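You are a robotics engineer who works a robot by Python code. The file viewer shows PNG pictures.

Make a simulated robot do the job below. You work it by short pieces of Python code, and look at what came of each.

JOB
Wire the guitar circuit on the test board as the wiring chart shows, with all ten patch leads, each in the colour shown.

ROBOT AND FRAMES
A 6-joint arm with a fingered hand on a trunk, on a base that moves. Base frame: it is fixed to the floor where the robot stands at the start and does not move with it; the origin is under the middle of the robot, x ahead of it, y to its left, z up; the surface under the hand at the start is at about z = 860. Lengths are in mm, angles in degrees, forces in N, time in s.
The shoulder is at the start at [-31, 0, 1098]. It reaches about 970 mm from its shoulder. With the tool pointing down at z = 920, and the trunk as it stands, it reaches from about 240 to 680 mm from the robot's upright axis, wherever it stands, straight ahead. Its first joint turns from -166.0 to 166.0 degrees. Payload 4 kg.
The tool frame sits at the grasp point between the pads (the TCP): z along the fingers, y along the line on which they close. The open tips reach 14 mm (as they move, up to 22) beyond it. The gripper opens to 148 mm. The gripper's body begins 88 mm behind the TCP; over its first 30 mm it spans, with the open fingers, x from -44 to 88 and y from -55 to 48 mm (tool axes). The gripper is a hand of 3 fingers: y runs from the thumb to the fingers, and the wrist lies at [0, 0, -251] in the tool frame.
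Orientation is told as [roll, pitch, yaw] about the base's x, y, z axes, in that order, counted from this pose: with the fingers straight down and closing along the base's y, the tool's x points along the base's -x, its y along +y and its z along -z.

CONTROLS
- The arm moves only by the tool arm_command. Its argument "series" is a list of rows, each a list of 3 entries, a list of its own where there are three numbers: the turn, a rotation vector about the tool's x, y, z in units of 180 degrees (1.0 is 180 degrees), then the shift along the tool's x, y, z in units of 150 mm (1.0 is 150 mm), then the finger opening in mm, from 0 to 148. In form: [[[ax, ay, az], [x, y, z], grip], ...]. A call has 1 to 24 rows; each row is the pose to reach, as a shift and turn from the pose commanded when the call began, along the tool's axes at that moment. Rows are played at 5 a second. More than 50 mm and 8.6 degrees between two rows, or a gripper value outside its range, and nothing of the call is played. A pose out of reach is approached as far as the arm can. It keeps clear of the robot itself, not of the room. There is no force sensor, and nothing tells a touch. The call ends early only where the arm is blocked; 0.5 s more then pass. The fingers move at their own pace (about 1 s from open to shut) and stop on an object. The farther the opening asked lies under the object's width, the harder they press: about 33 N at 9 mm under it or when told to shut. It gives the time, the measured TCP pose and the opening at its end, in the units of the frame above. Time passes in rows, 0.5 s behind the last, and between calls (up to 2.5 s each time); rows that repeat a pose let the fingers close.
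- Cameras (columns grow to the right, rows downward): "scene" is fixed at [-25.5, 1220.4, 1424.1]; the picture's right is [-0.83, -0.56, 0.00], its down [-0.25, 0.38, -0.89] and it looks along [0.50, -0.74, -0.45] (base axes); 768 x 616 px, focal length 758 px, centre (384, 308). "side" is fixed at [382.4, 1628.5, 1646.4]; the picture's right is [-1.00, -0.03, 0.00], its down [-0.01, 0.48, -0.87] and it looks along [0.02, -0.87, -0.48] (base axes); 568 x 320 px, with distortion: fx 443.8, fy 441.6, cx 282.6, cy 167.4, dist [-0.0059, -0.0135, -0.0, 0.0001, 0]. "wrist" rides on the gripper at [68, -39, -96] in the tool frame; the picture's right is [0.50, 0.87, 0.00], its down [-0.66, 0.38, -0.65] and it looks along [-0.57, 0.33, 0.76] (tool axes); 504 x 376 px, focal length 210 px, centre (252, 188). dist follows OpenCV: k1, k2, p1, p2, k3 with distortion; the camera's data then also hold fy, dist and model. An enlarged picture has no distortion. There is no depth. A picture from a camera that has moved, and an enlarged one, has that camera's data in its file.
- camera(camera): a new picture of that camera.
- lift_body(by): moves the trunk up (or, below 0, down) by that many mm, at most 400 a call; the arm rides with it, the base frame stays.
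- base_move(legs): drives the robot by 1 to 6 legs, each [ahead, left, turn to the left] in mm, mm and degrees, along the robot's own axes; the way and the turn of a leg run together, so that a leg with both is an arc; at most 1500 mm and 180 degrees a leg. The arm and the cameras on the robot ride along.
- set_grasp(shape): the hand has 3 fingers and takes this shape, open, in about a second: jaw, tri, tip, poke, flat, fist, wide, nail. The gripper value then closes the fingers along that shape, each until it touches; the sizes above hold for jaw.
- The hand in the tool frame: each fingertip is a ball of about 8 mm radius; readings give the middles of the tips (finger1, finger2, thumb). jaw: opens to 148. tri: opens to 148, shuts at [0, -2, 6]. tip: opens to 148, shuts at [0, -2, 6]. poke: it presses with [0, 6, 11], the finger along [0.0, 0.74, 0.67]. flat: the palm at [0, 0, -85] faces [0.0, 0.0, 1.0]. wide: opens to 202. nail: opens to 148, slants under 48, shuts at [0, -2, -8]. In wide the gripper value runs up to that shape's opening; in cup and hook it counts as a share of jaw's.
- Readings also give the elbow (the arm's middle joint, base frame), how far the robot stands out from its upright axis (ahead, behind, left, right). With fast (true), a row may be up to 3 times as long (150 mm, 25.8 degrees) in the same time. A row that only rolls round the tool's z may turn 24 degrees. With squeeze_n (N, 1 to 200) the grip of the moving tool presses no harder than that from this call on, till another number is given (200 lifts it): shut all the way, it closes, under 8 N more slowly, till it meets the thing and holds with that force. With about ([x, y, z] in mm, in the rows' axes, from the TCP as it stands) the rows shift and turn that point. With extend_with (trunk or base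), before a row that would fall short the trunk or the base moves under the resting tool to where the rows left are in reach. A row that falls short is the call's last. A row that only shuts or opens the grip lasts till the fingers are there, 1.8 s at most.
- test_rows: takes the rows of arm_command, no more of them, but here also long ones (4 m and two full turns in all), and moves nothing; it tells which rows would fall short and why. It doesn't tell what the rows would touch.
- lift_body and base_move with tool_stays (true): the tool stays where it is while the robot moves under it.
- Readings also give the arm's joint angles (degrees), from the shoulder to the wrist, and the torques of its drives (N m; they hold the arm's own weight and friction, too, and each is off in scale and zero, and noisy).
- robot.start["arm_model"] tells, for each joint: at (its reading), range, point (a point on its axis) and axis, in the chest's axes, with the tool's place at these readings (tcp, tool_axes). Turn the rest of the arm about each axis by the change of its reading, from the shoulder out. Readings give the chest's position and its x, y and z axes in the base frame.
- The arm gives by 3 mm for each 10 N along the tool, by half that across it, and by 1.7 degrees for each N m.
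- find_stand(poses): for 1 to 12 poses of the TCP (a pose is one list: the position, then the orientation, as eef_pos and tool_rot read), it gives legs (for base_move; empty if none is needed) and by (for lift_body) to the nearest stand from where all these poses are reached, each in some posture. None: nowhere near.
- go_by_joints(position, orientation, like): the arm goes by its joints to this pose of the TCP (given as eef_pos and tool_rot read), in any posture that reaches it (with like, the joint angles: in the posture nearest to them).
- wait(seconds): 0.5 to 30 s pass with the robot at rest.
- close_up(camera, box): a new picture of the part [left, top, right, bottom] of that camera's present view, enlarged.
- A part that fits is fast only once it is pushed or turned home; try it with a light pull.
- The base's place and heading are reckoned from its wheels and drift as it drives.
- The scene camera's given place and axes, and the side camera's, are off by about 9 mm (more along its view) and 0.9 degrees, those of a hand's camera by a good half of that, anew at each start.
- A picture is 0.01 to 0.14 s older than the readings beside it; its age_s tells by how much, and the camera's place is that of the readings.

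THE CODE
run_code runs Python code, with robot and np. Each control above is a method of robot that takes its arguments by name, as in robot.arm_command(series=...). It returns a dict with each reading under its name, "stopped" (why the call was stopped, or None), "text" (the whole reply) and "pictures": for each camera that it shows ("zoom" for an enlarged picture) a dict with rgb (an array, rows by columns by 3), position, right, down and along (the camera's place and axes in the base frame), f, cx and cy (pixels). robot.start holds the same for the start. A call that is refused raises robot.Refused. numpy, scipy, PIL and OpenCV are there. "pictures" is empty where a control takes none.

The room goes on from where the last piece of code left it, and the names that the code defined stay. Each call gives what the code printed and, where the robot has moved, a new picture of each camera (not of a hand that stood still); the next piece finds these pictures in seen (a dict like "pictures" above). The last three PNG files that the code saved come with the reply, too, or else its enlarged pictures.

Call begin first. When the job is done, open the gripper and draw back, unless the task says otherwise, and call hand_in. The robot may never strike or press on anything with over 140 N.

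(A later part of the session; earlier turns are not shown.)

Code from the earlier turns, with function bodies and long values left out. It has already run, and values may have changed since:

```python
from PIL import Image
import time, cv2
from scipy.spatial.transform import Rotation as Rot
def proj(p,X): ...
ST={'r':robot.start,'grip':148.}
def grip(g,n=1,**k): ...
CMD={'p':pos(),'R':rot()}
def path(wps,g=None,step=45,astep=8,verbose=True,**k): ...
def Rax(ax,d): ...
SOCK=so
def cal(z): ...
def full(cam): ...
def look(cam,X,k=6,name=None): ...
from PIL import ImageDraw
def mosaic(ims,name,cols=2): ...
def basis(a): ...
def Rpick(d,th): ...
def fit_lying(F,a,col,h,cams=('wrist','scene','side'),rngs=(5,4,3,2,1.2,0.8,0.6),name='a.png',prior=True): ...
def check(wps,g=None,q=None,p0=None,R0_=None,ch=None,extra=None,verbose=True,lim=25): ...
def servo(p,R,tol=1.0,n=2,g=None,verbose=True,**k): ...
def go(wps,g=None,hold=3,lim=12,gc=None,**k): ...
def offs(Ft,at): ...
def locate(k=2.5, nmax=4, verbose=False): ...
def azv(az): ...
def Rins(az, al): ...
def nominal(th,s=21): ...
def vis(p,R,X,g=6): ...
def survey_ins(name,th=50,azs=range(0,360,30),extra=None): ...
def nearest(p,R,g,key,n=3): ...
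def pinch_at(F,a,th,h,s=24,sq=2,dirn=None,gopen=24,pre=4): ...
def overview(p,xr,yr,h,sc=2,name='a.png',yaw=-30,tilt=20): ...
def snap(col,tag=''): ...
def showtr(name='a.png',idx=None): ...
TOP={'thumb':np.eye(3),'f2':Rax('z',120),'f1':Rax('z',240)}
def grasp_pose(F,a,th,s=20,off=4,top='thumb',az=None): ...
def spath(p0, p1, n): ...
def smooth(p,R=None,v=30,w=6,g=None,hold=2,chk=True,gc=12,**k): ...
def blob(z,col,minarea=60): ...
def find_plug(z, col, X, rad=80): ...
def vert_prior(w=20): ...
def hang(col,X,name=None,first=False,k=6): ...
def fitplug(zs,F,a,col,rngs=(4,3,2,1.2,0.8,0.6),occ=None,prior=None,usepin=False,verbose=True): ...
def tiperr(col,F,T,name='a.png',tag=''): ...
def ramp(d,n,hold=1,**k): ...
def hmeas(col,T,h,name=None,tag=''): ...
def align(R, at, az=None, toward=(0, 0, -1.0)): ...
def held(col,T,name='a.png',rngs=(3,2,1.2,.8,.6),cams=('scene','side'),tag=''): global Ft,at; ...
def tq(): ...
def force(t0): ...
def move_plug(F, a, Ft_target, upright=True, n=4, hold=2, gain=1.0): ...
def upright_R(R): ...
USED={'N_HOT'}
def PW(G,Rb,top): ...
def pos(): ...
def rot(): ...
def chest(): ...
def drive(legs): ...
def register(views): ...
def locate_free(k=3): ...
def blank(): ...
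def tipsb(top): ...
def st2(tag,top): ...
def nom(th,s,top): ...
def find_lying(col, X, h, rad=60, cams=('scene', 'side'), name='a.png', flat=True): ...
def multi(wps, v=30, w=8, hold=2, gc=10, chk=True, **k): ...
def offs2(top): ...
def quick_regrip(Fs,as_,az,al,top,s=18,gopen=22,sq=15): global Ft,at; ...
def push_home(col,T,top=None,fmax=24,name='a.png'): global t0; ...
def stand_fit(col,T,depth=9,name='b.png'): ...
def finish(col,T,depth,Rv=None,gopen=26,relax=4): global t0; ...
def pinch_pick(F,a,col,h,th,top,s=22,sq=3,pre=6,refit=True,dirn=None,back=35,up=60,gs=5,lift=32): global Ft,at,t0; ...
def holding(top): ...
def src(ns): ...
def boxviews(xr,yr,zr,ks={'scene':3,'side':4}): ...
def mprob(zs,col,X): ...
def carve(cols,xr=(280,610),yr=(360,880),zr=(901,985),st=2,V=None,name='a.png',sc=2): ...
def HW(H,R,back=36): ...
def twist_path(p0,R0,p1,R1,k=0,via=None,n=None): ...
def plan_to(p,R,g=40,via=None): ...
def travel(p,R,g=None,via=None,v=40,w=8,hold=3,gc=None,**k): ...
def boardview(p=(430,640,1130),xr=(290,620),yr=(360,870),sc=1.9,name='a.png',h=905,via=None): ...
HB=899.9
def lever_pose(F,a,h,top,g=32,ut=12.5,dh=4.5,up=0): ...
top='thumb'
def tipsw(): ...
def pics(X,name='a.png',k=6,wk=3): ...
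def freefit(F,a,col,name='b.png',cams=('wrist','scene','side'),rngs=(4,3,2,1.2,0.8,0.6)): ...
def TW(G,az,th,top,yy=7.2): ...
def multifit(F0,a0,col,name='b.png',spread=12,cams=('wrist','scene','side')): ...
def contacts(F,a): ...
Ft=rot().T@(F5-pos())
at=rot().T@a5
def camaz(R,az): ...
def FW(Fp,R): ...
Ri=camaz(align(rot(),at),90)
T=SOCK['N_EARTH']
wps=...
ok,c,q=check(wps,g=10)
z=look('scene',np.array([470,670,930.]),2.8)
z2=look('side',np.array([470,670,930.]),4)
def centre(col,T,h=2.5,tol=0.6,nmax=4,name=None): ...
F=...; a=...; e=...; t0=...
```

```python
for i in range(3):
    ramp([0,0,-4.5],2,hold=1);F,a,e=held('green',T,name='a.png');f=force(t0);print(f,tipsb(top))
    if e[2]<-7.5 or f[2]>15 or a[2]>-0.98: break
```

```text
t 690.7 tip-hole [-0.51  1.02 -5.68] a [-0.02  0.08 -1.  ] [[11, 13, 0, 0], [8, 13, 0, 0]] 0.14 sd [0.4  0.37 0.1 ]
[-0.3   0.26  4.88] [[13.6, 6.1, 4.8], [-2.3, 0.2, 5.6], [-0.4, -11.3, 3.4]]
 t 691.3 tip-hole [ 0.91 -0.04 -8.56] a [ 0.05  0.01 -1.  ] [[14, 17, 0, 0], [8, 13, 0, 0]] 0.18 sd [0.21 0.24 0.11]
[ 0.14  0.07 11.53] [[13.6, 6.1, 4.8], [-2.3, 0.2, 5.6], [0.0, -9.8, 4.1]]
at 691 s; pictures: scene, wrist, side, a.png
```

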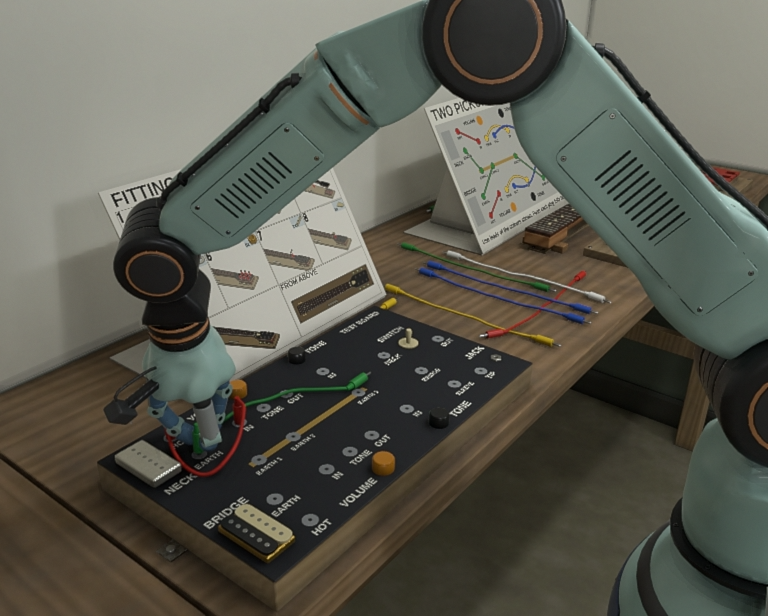

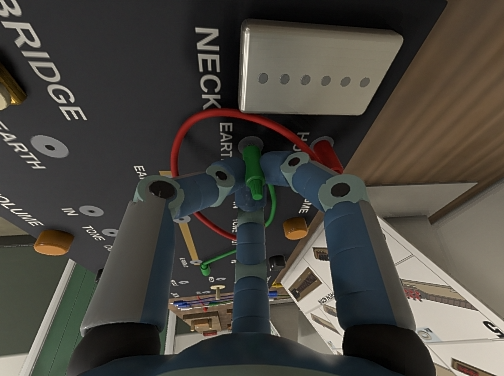

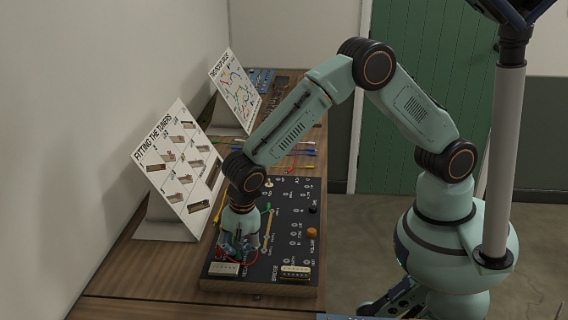

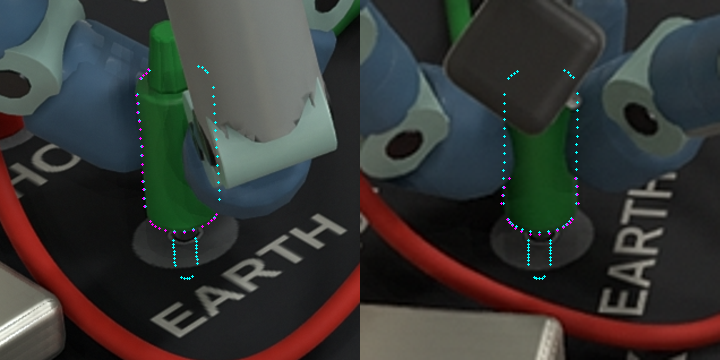

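```python
Fs,as_,info=finish('green',T,8.6)
z=look('scene',np.array([490,720,940.]),3,'b.png')
```

```text
standing: front height 5.02 a [ 0.03 -0.01 -1.  ] [[14, 12, 0, 0], [22, 13, 0, 0]] 0.13
servo err [ 0.02  0.29 -1.94] 0.14
   force [-1.11  0.15 17.58] down 3.6000000000000227 of 5.023993398435437
   force [-1.67  0.81 18.93] down 5.600000000000023
   force [-0.66  0.95 25.26] down 5.899999999999977
   pull [-0.71  2.06 -0.55]
  standing: front height 0.22 a [ 0.01  0.   -1.  ] [[28, 21, 0, 0], [24, 16, 0, 0]] 0.14
at 704 s; pictures: scene, wrist, side, a.png, b.png
```

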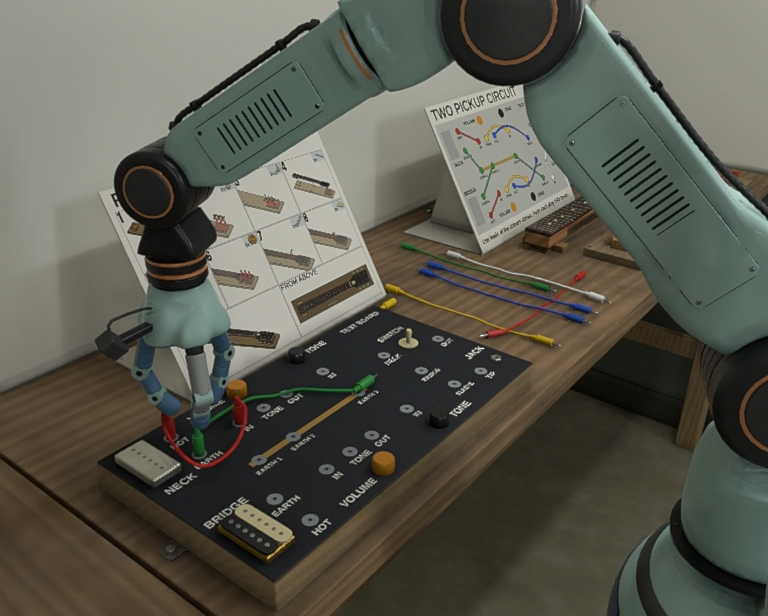

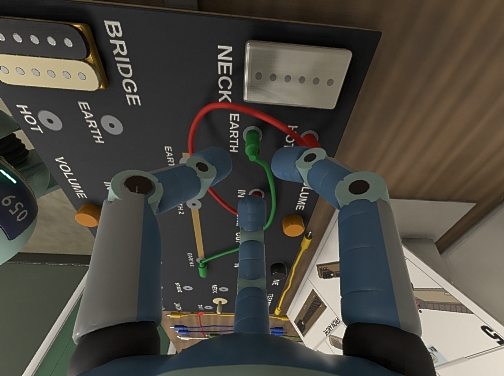

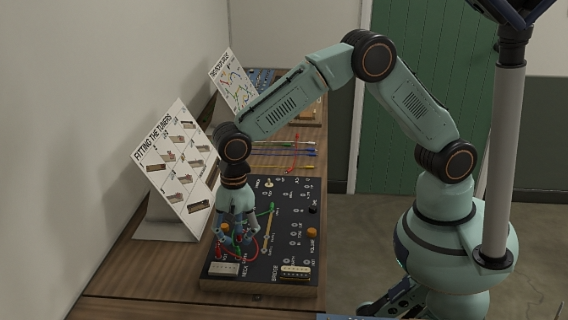

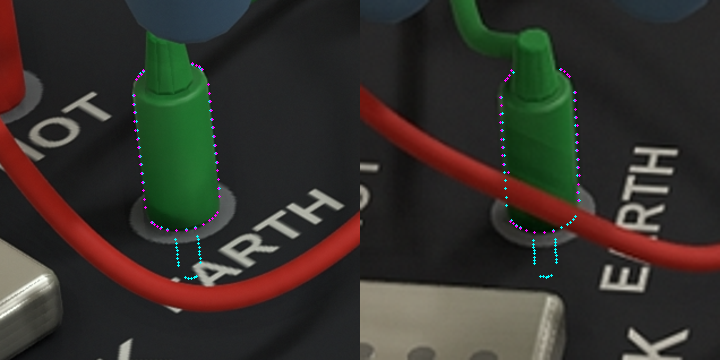

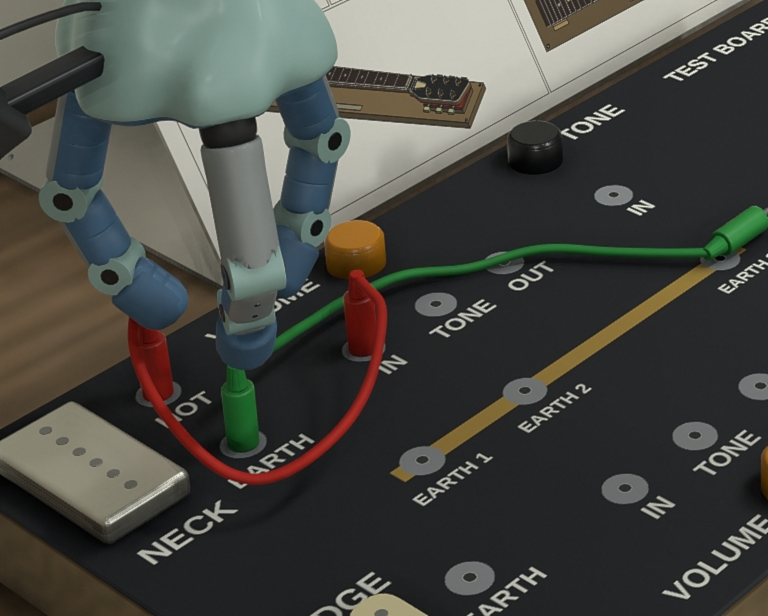

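```python
USED.add('N_EARTH')
ramp([0,0,60],2,hold=0)
for sq in(1,2,3,5):
    grip(60,1,squeeze_n=200);t_=ST['r']['t']
    r=ramp([0,0,2],1,hold=0,g=10,squeeze_n=sq);g1=r['finger_gap'];t1=r['t']
    r=ramp([0,0,-2],1,hold=0,g=10);print(sq,'gap',g1,round(t1-t_,2),r['finger_gap'],round(r['t']-t_,2))
grip(50,1,squeeze_n=200)
F,a=find_lying('green',np.array([435,545.]),HB+6,rad=45)
```

```text
1 gap 26.6 0.7 13.1 1.4
2 gap 29.6 0.7 15.9 1.4
3 gap 26.0 0.7 13.1 1.4
5 gap 26.7 0.7 10.7 1.4
fit F [440.14 541.39 905.95] a [-0.06 -1.    0.  ] [[28, 21, 0, 0], [28, 21, 0, 0]] 0.13
az -93
at 714 s; pictures: scene, wrist, side, a.png
```

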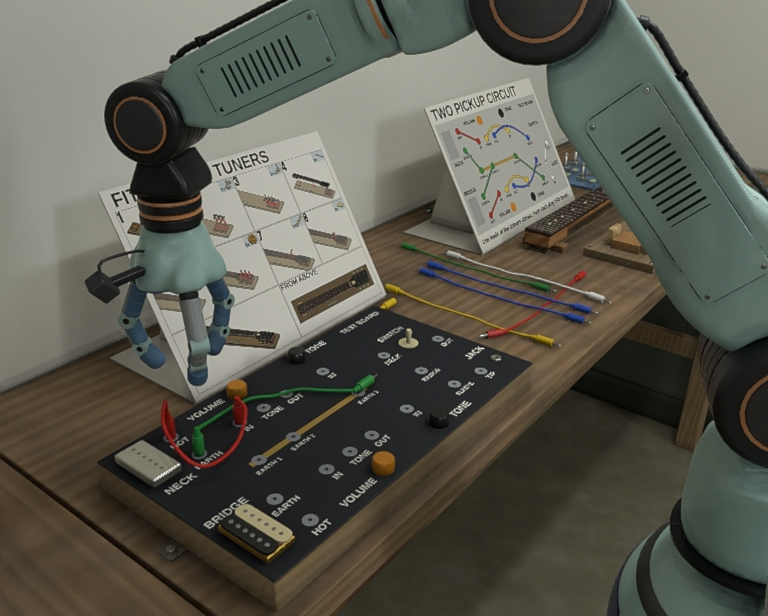

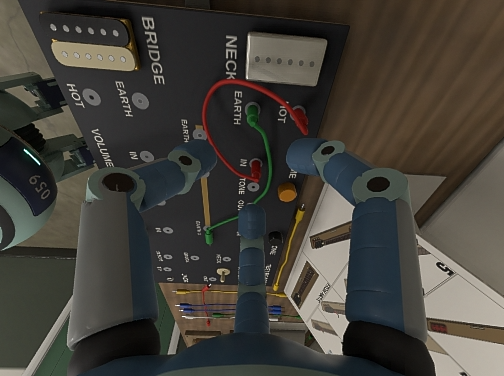

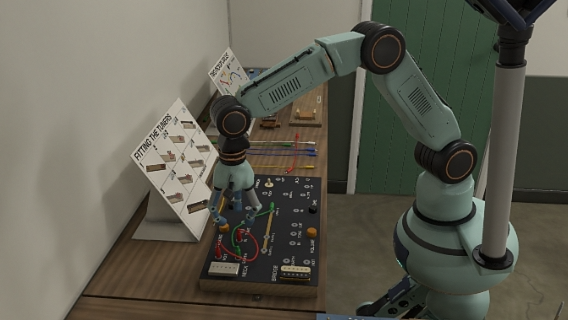

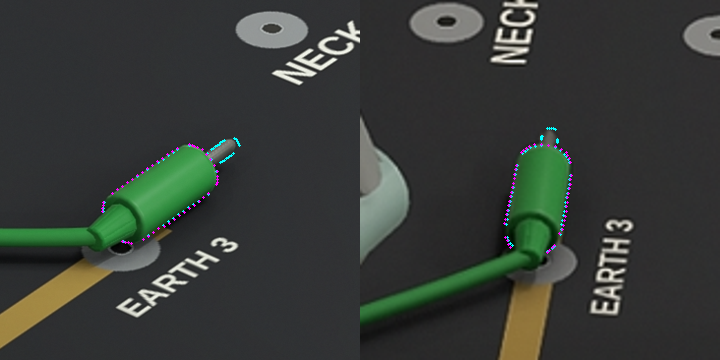

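```python
def rim_pose(F,a,h,top,g=24,ut=1.5,ht=20.6,hl=10.1,up=0,fwd=0):
    r=8+g/2;th=np.degrees(np.arcsin((ht-hl)/(1.5*r)));Rb=Rpick(a,th);d=np.r_[a[:2],0]/np.linalg.norm(a[:2])
    T_=np.r_[F[:2],h+ht+up]+d*(ut+fwd)
    return T_-Rb@[0,-r,6],Rb@TOP[top]
def choose_top(F,a,h,tops=('thumb','f1'),via=None):
    best=None
    for tp in tops:
        p,R=rim_pose(F,a,h,tp,up=35)
        for k in(0,1,-1):
            wps,psi=twist_path(CMD['p'],CMD['R'],p,R,k,via if via is not None else [p+[0,0,60]])
            if abs(psi)>330: continue
            ok,c,q=check(wps+[rim_pose(F,a,h,tp)],g=30,verbose=False)
            if ok and min(vv for kk,vv in c.items() if kk not in('table','board'))>=2:
                sc=abs(q[5])+0.1*abs(psi)
                if best is None or sc<best[0]: best=(sc,tp,wps,q)
    print('top',best[1],best[3].round(0));return best[1],best[2]
def ptips(F,a,h):
    d=np.r_[a[:2],0]/np.linalg.norm(a[:2]);l=np.cross([0,0,1],d);v=tipsw()-np.r_[F[:2],h];return np.c_[v@d,v@l,v[:,2]].round(1).tolist()
col='green';h=HB
top,wps=choose_top(F,a,h)
multi(wps,g=50,v=40,hold=3,chk=False,verbose=False,squeeze_n=200)
F1,a1,info=fit_lying(F,a,col,h+6,cams=['wrist'],name='b.png')
if np.sum(info['n'])>=20 and np.linalg.norm(F1-F)<4: F,a=F1,a1
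p,R=rim_pose(F,a,h,top,up=6)
multi([(p,R)],g=24,gc=24,v=20,verbose=False,hold=3);servo(p,R,tol=0.9);t0=tq();print(ptips(F,a,h))
i1=pics(F-a*8,None)
ramp([0,0,-8],2,hold=2);print(force(t0),ptips(F,a,h))
i2=pics(F-a*8,None)
d=np.r_[a[:2],0]/np.linalg.norm(a[:2]);ramp(d*5.5+[0,0,-0.5],2,hold=2);print(force(t0),ptips(F,a,h))
i3=pics(F-a*8,None);mosaic(i1+i2+i3,'a.png',3)
b=np.radians(15);F2,a2,info=multifit(F+d*2,d*np.cos(b)-[0,0,np.sin(b)],col,name='c.png',spread=8)
```

```text
top thumb [ -6.  21. 112. -30.  46. -57.]
fit F [440.73 540.31 905.91] a [-0.05 -1.    0.  ] [[28, 15, 0, 0]] 0.15
servo err [-1.09  1.25  0.74] 0.15
[[-28.3, -18.1, 16.5], [-28.2, 15.1, 16.7], [-0.4, -1.4, 26.9]]
[1.13 0.48 4.08] [[-26.8, -19.1, 8.5], [-27.2, 14.3, 7.2], [0.6, -2.2, 17.4]]
[-0.05  1.86  6.3 ] [[-22.4, -19.5, 9.3], [-22.7, 13.4, 8.9], [5.1, -3.1, 18.9]]
F [440.2 541.2 905.5] slope 1.4 az -92.8 [[28, 11, 0, 0], [15, 8, 0, 0], [28, 19, 0, 0]] 0.29
at 723 s; pictures: scene, wrist, side, b.png, a.png, c.png
```

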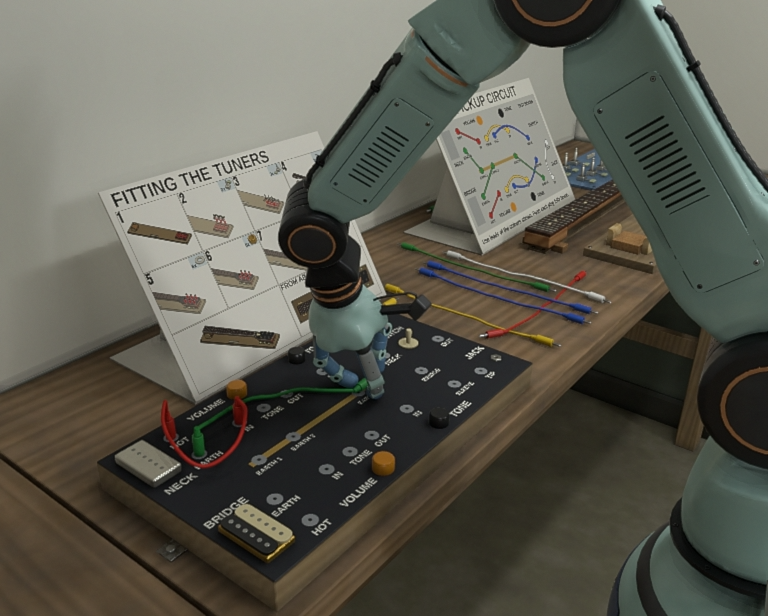

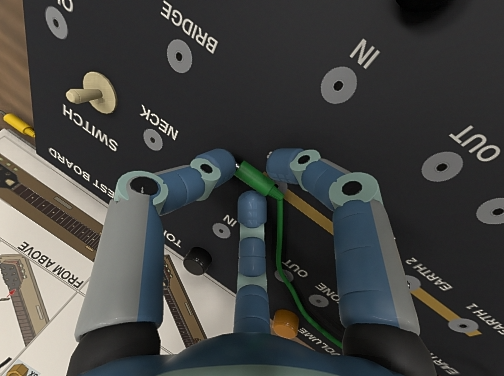

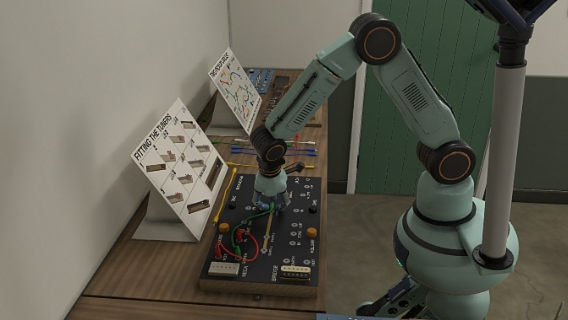

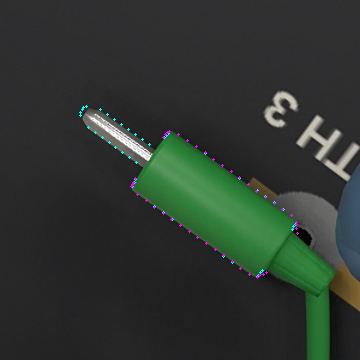

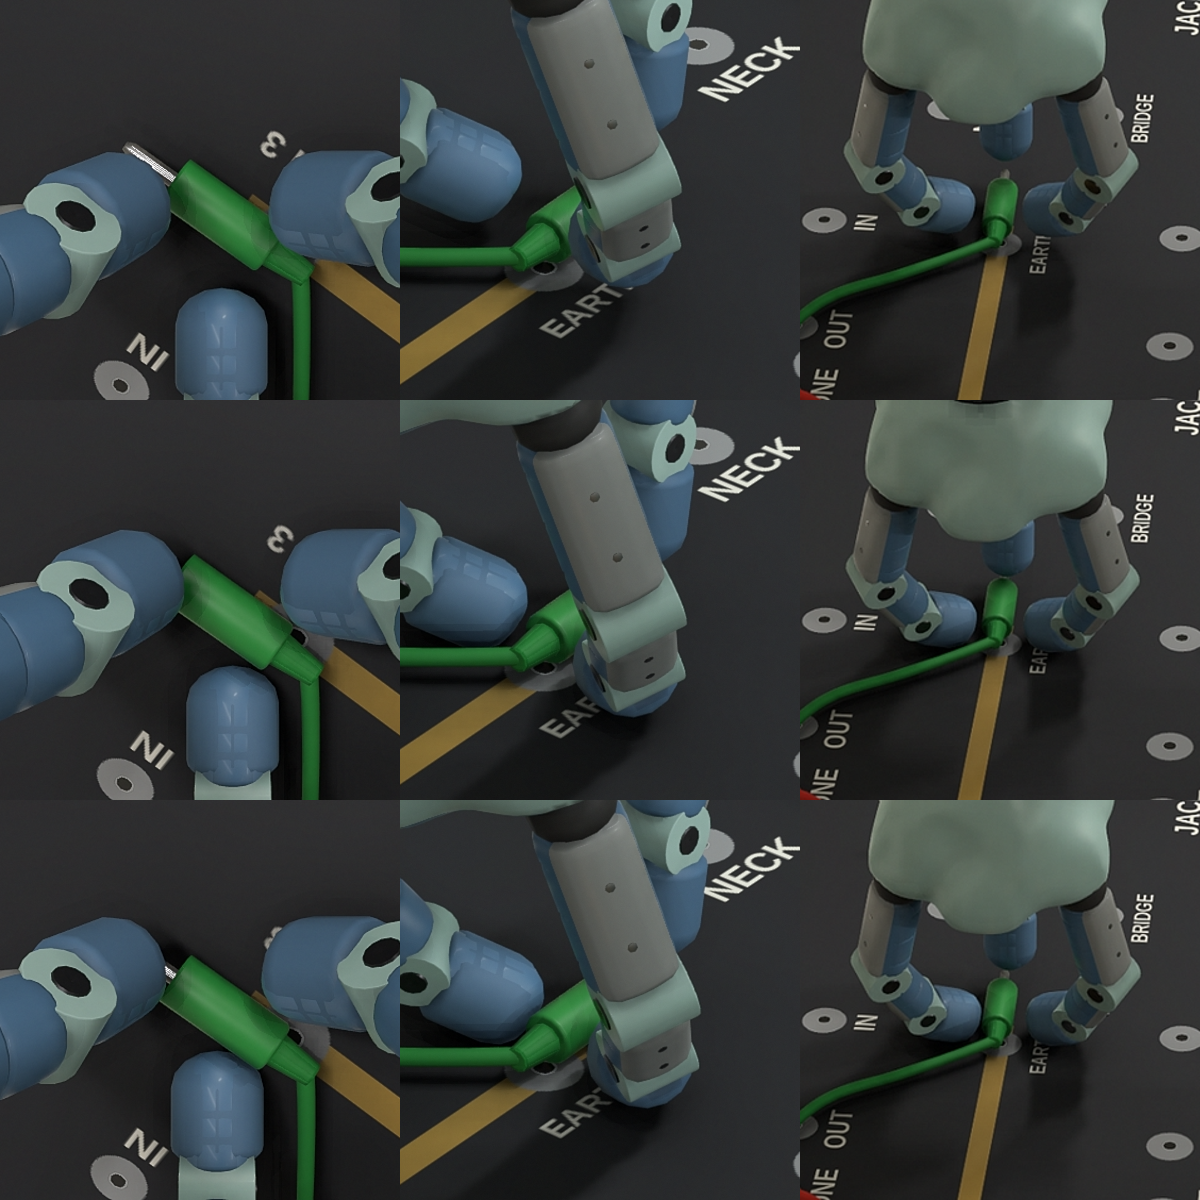

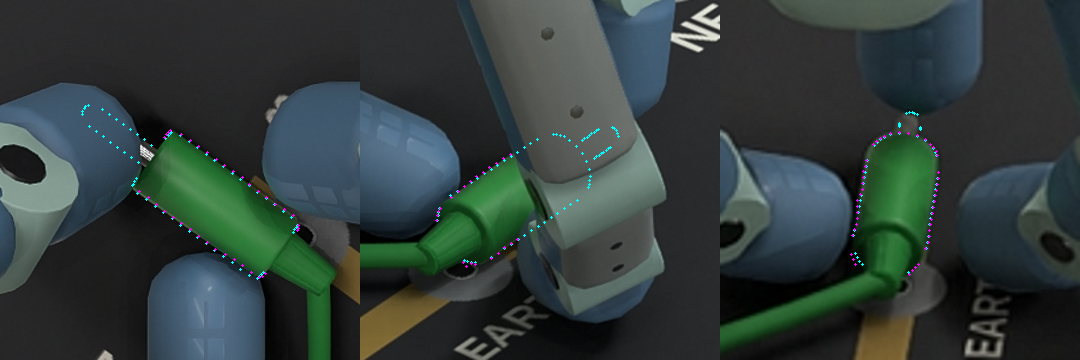

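```python
ramp([0,0,70],2,hold=0)
P0=np.array([420,600,1040.]);cs=cal(full('scene'))['position'];vd=(P0-cs)/np.linalg.norm(P0-cs)
zz=np.array([0,0,-1.]);zz-=vd*(zz@vd);zz/=np.linalg.norm(zz)
c=[np.stack([s*vd,np.cross(zz,s*vd),zz],1) for s in(1,-1)]
R=max(c,key=lambda R:-(R@[68,-39,0])@vd*-1)
travel(P0,R,g=24)
ims=[]
for g in(24,8):
    grip(g,2);z=look('scene',pos()+rot()@[0,-15,-5],6);tp=np.array(ST['r']['fingertips'])
    ys=np.arange(-50,20,1/10);zs_=np.arange(-35,25,1/10);X=pos()+(np.stack(np.broadcast_arrays(0,ys[None,:],zs_[:,None]),-1).astype(float))@rot().T
    uv=proj(z,X).astype(np.float32)-.5;im=Image.fromarray(cv2.remap(z['rgb'],uv[...,0],uv[...,1],cv2.INTER_CUBIC));dr=ImageDraw.Draw(im)
    for y in range(-50,20,5):
        dr.text(((y+50)*10,0),str(y),fill=(255,255,0))
        for zq in range(-35,25,5): u,v=(y+50)*10,(zq+35)*10;dr.ellipse([u-1,v-1,u+1,v+1],fill=(255,255,0))
    for zq in range(-35,25,5): dr.text((0,(zq+35)*10),str(zq),fill=(255,255,0))
    u,v=(-(8+g/2)+50)*10,(6+35)*10;dr.ellipse([u-80,v-80,u+80,v+80],outline=(255,0,0));ims.append(im);print(tp)
mosaic(ims,'a.png')
```

```text
[[ 16.7   9.9   5.6]
 [-16.2  10.4   6. ]
 [  0.3 -19.2   6.2]]
[[ 5.6  3.1  4.1]
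 [-7.3  3.1  4. ]
 [ 0.5 -9.2  4.8]]
at 734 s; pictures: scene, wrist, side, a.png
```

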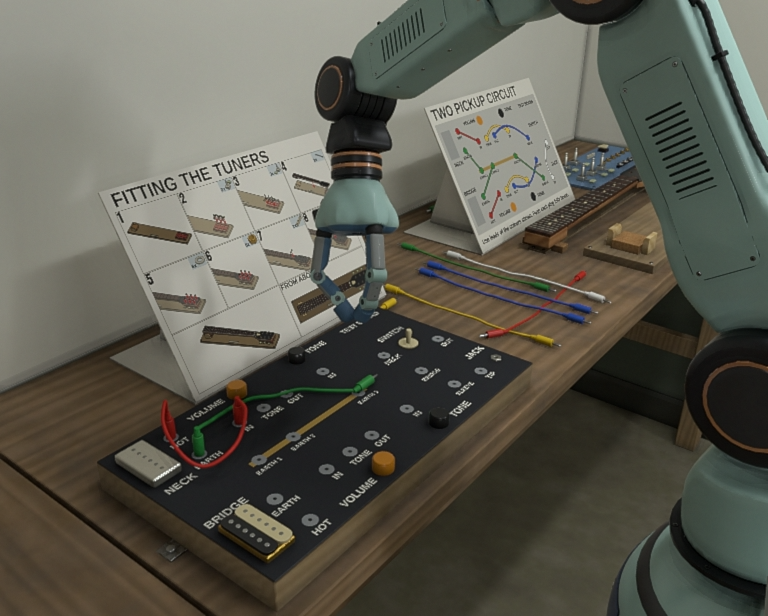

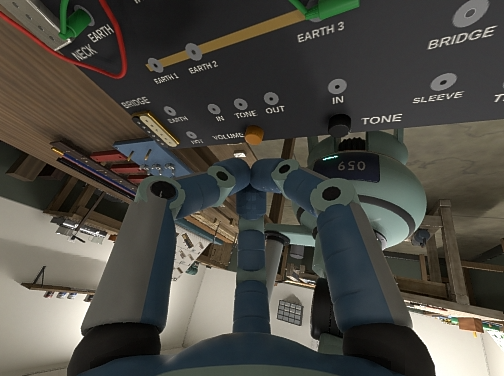

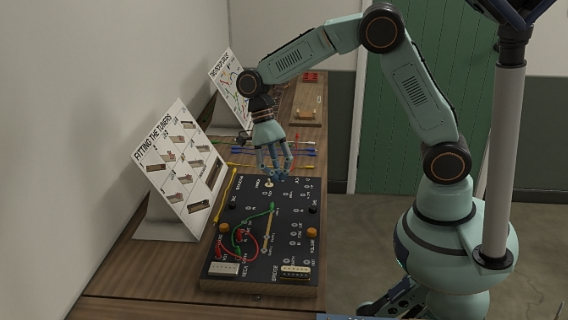

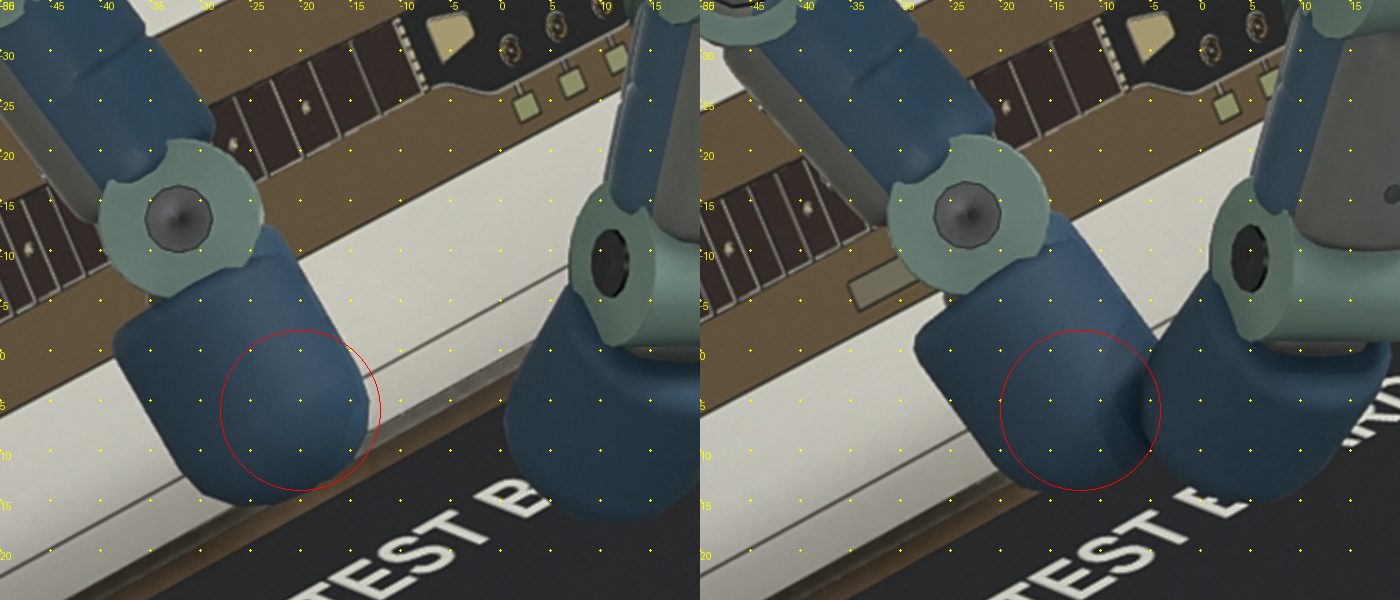

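```python
RO,ZC,RB=3.3,5.3,10.
ER=np.array([[.866,.5,0],[-.866,.5,0],[0,-1,0]])
def balls():
    t=np.array(ST['r']['fingertips']);return pos()+(t+RO*ER+[0,0,ZC-6])@rot().T
def pballs(F,a,h):
    d=np.r_[a[:2],0]/np.linalg.norm(a[:2]);l=np.cross([0,0,1],d);v=balls()-np.r_[F[:2],h];return np.c_[v@d,v@l,v[:,2]].round(1).tolist()
def contacts(F,a):
    v=balls()-F;s=-(v@a);rad=v+np.outer(s,a);u,w=basis(a);an=np.degrees(np.arctan2(rad@w,rad@u));o=np.sort(an);gaps=np.diff(np.r_[o,o[0]+360])
    print('  s',s.round(1),'dist',np.linalg.norm(rad,axis=1).round(1),'gaps',gaps.round(0),'angle to tool %.0f'%np.degrees(np.arccos(a@rot()[:,2])),'r',(np.array(ST['r']['fingertips'])*ER).sum(1).round(1));return s,gaps
def rim_pose(F,a,h,top,g=22,ut=2.5,ht=21.7,dh=9.3,up=0,fwd=0):
    r=8+g/2+RO;th=np.degrees(np.arcsin(dh/(1.5*r)));Rb=Rpick(a,th);d=np.r_[a[:2],0]/np.linalg.norm(a[:2])
    T_=np.r_[F[:2],h+ht+up]+d*(ut+fwd)
    return T_-Rb@[0,-r,ZC],Rb@TOP[top]
def wfit(F,a,col,h,name='b.png'):
    F1,a1,info=fit_lying(F,a,col,h+6,cams=['wrist'],name=name)
    return (F1,a1) if np.sum(info['n'])>=20 and np.linalg.norm(F1-F)<5 else (F,a)
def relmove(p,R,n=2,hold=2,**k):
    # move by the difference between the wanted pose and the pose read now
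    p1=CMD['p']+(p-pos());R1=R@rot().T@CMD['R'] if np.degrees(np.linalg.norm(Rot.from_matrix(R@rot().T).as_rotvec()))>1.0 else CMD['R']
    p0,R0c=CMD['p'].copy(),CMD['R'].copy();rvv=Rot.from_matrix(R0c.T@R1).as_rotvec()
    return path([(p0+(p1-p0)*u,R0c@Rot.from_rotvec(rvv*u).as_matrix()) for u in list(np.arange(1,n+1)/n)+[1]*hold],verbose=False,**k)
top,wps=choose_top(F,a,h)
multi(wps,g=40,v=40,hold=2,chk=False,verbose=False,squeeze_n=200)
F,a=wfit(F,a,col,h,None)
relmove(*rim_pose(F,a,h,top,up=7),n=3,g=22)
F,a=wfit(F,a,col,h);print(pballs(F,a,h));t0=tq()
relmove(*rim_pose(F,a,h,top,up=-2.5));print(force(t0),pballs(F,a,h))
i2=pics(F-a*8,None)
d=np.r_[a[:2],0]/np.linalg.norm(a[:2]);ramp(d*6+[0,0,-0.5],2,hold=2);print(force(t0),pballs(F,a,h))
i3=pics(F-a*8,None);mosaic(i2+i3,'a.png',3)
b=np.radians(12);F2,a2,info=multifit(F+d*2,d*np.cos(b)-[0,0,np.sin(b)],col,name='c.png',spread=8);contacts(F2,a2)
```

```text
top thumb [ -4.  20. 112. -24.  44. -64.]
fit F [441.1  541.74 905.9 ] a [-0.05 -1.    0.  ] [[28, 15, 0, 0]] 0.14
fit F [439.89 540.17 905.9 ] a [-0.05 -1.   -0.  ] [[20, 6, 0, 0]] 0.14
[[-28.6, -15.9, 19.7], [-29.9, 19.5, 19.6], [3.7, 1.1, 27.9]]
[-0.09  0.06  0.97] [[-30.4, -17.7, 11.3], [-29.7, 19.8, 11.2], [2.7, 0.3, 20.6]]
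[0.2  0.37 0.3 ] [[-24.5, -19.1, 11.6], [-23.7, 18.4, 11.5], [8.7, -1.1, 20.9]]
F [440.  540.4 905.6] slope 0.5 az -90.8 [[23, 8, 0, 0], [10, 8, 0, 0], [28, 20, 0, 0]] 0.23
  s [25.  22.8 -8.7] dist [19.1 20.  15.4] gaps [ 80.  67. 214.] angle to tool 73 r [18.  18.8 19.8]
at 744 s; pictures: scene, wrist, side, b.png, a.png, c.png
```

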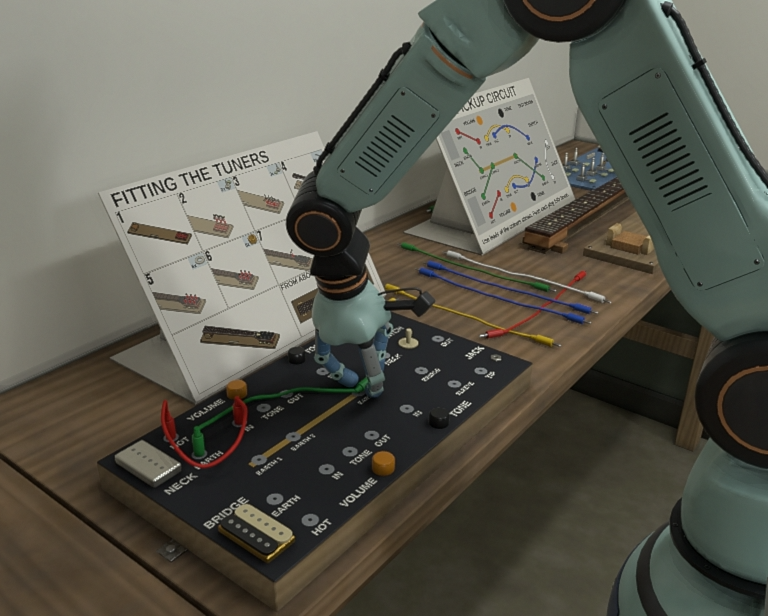

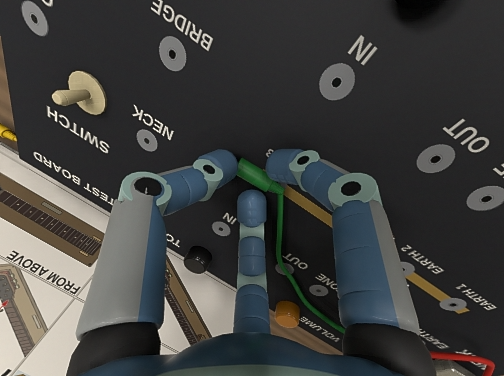

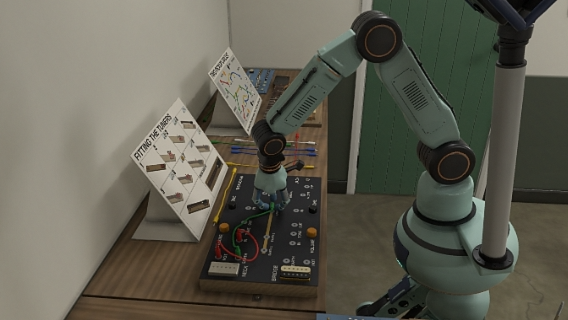

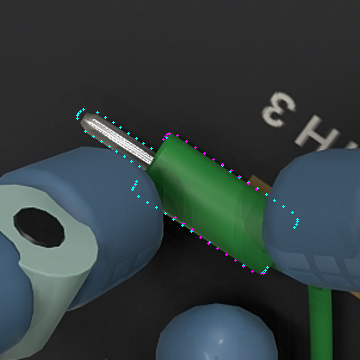

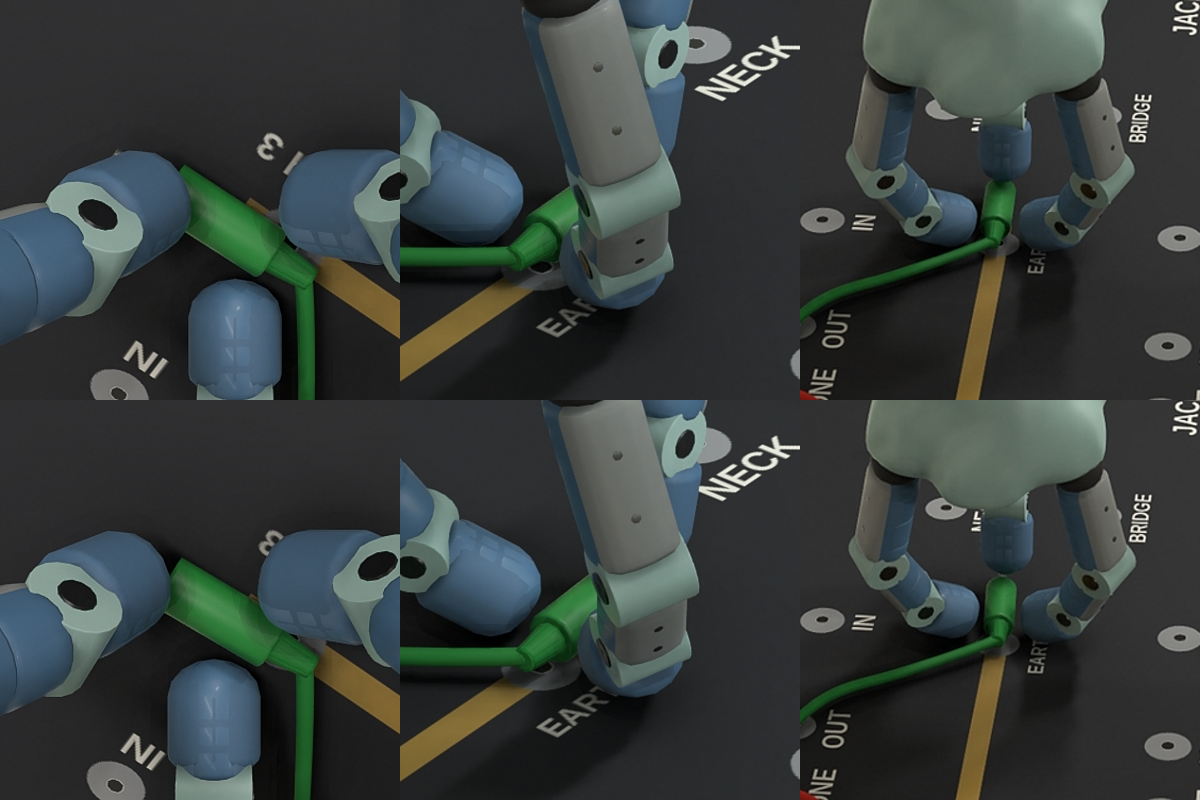

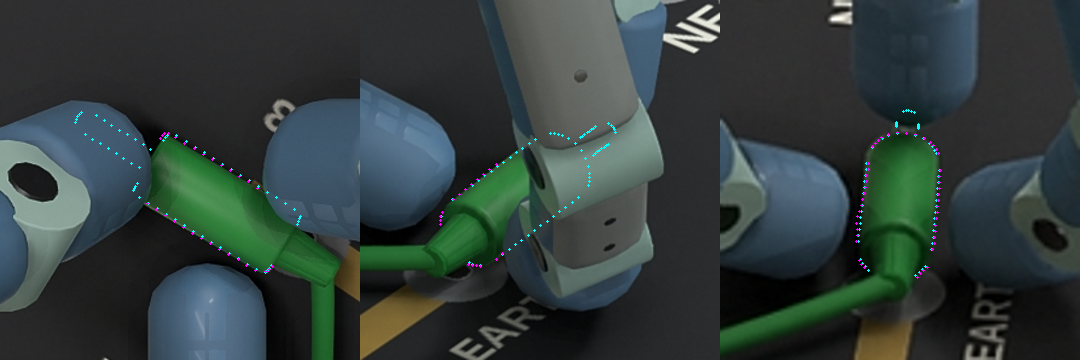

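```python
ramp([0,0,5],1,hold=0)
relmove(*rim_pose(F,a,h,top,ut=0.5,dh=7.8,up=2),n=2);t0=tq();print(pballs(F,a,h))
for i in range(5):
    ramp([0,0,-3 if i==0 else -1.3],1,hold=1);f=force(t0);print(f,pballs(F,a,h))
    if f[2]>4: break
i2=pics(F-a*8,None)
ramp(d*6+[0,0,-0.5],2,hold=2);print(force(t0),pballs(F,a,h))
i3=pics(F-a*8,None);mosaic(i2+i3,'a.png',3)
b=np.radians(12);F2,a2,info=multifit(F+d*2,d*np.cos(b)-[0,0,np.sin(b)],col,name='c.png',spread=8);_=contacts(F2,a2)
```

```text
[[-31.9, -19.0, 16.5], [-31.5, 18.6, 16.2], [1.5, -0.6, 24.1]]
[0.05 0.2  0.47] [[-31.7, -19.2, 13.6], [-31.3, 18.3, 13.3], [1.7, -1.0, 21.2]]
[ 0.09 -0.32 -0.18] [[-31.4, -18.5, 12.7], [-31.0, 19.0, 12.4], [2.0, -0.2, 20.3]]
[0.3  0.23 1.98] [[-32.0, -19.7, 12.0], [-31.5, 17.8, 11.7], [1.4, -1.5, 19.7]]
[0.24 0.14 3.08] [[-31.9, -19.9, 11.7], [-31.5, 17.6, 11.4], [1.4, -1.7, 19.4]]
[0.27 0.26 5.4 ] [[-30.9, -20.2, 11.0], [-30.5, 17.3, 10.7], [1.1, -1.3, 19.6]]
[0.15 1.34 9.08] [[-26.1, -18.9, 10.7], [-25.6, 18.7, 10.4], [4.7, -0.4, 17.9]]
F [439.6 537.9 905.7] slope 16.9 az -90.7 [[23, 10, 0, 0], [6, 8, 0, 0], [28, 7, 0, 0]] 0.13
  s [29.2 27.3  1.2] dist [18.  20.2 12.3] gaps [101. 101. 158.] angle to tool 60 r [18.  18.8 17.2]
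at 750 s; pictures: scene, wrist, side, a.png, c.png
```

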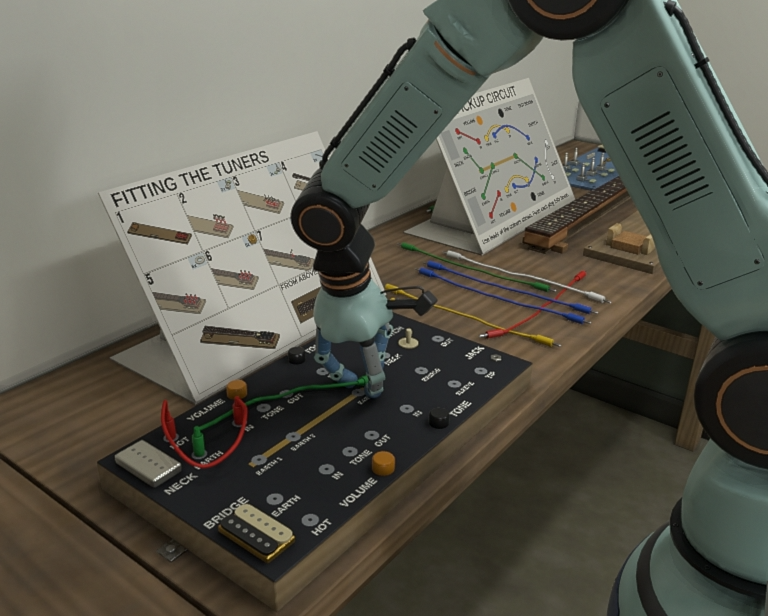

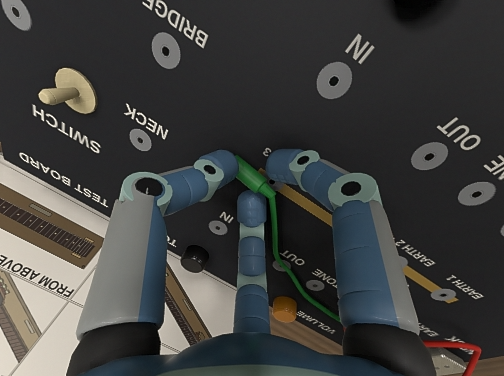

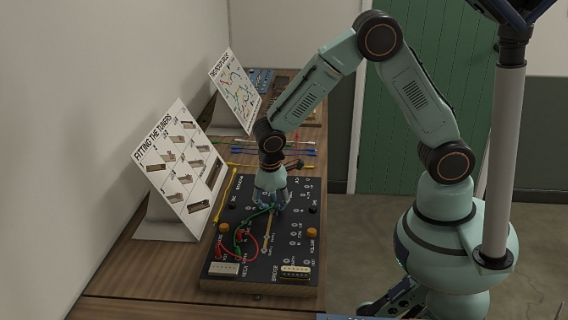

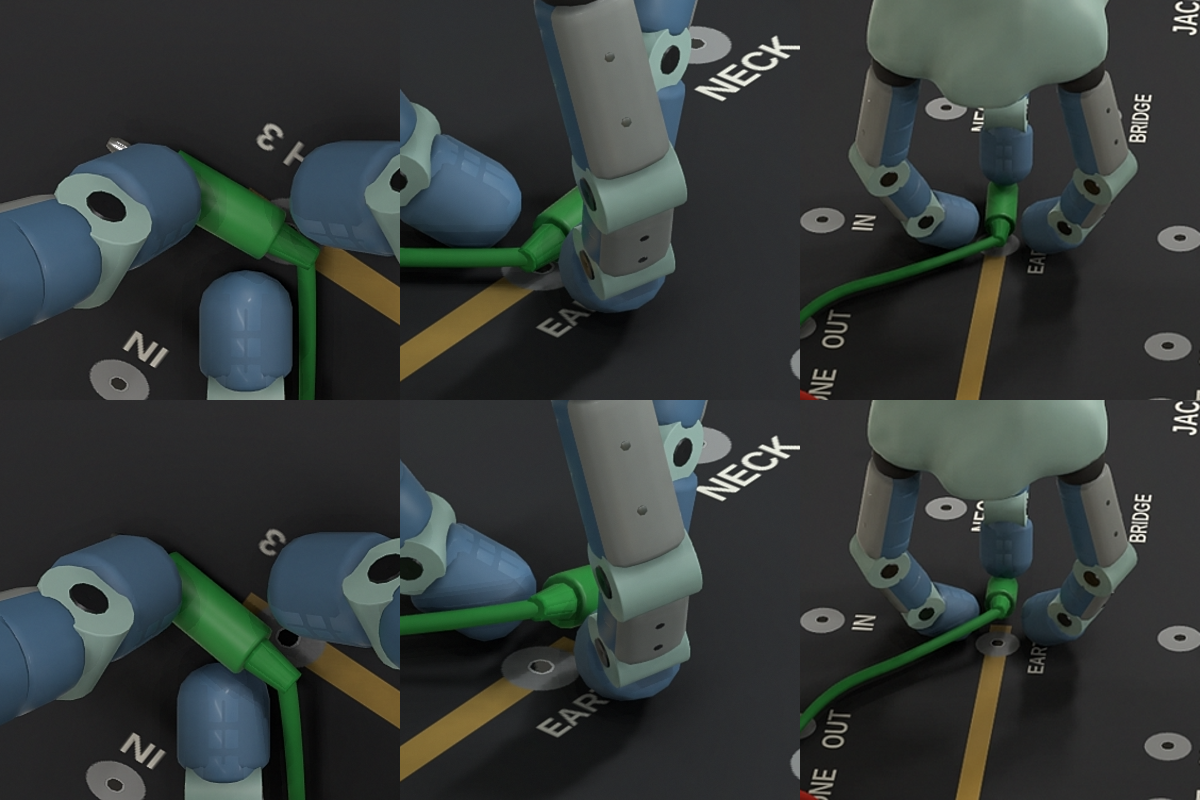

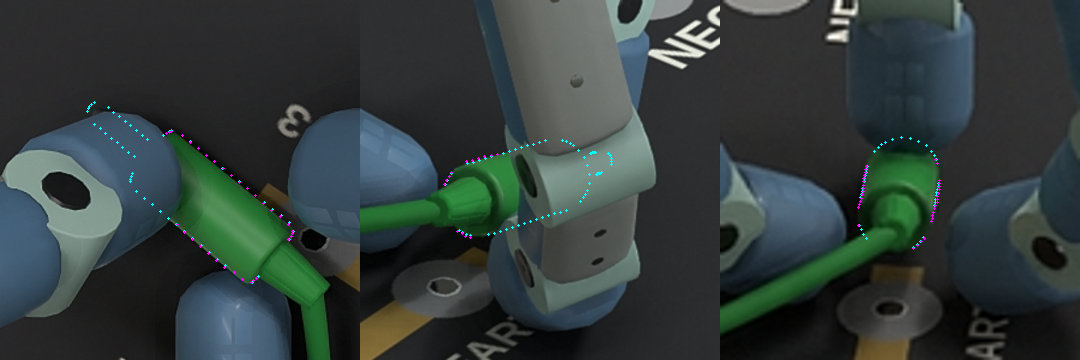

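```python
ramp(d*3.5,1,hold=2);print(force(t0),pballs(F,a,h))
F2,a2,info=freefit(F2,a2,col,name=None);_=contacts(F2,a2);i1=pics(F-a*8,None)
grip(11,2,squeeze_n=3);print(force(t0),pballs(F,a,h))
F2,a2,info=multifit(F2,a2,col,name='c.png',spread=6);_=contacts(F2,a2);i2=pics(F-a*8,None);mosaic(i1+i2,'a.png',3)
```

```text
[-0.26  0.15  2.59] [[-21.3, -19.9, 8.7], [-21.1, 18.6, 8.4], [12.3, -0.5, 16.4]]
F [438.5 538.7 905.1] slope 0.3 az -87.1 [[23, 8, 0, 0], [8, 8, 0, 0], [20, 17, 0, 0]] 0.14
  s [ 24.6  20.5 -10.7] dist [16.6 22.3 11.2] gaps [ 83.  77. 200.] angle to tool 77 r [18.8 18.8 20.2]
[ 0.06 -0.37  2.81] [[-19.0, -14.6, 10.8], [-19.5, 15.2, 9.8], [6.2, 0.1, 16.7]]
F [438.9 542.5 905.7] slope 0.5 az -94.3 [[16, 8, 0, 0], [13, 8, 0, 0], [4, 11, 0, 0]] 0.28
  s [16.5 17.6 -8.3] dist [14.7 16.4 11.1] gaps [ 69.  79. 212.] angle to tool 76 r [13.  14.8 14.3]
at 752 s; pictures: scene, wrist, side, c.png, a.png
```

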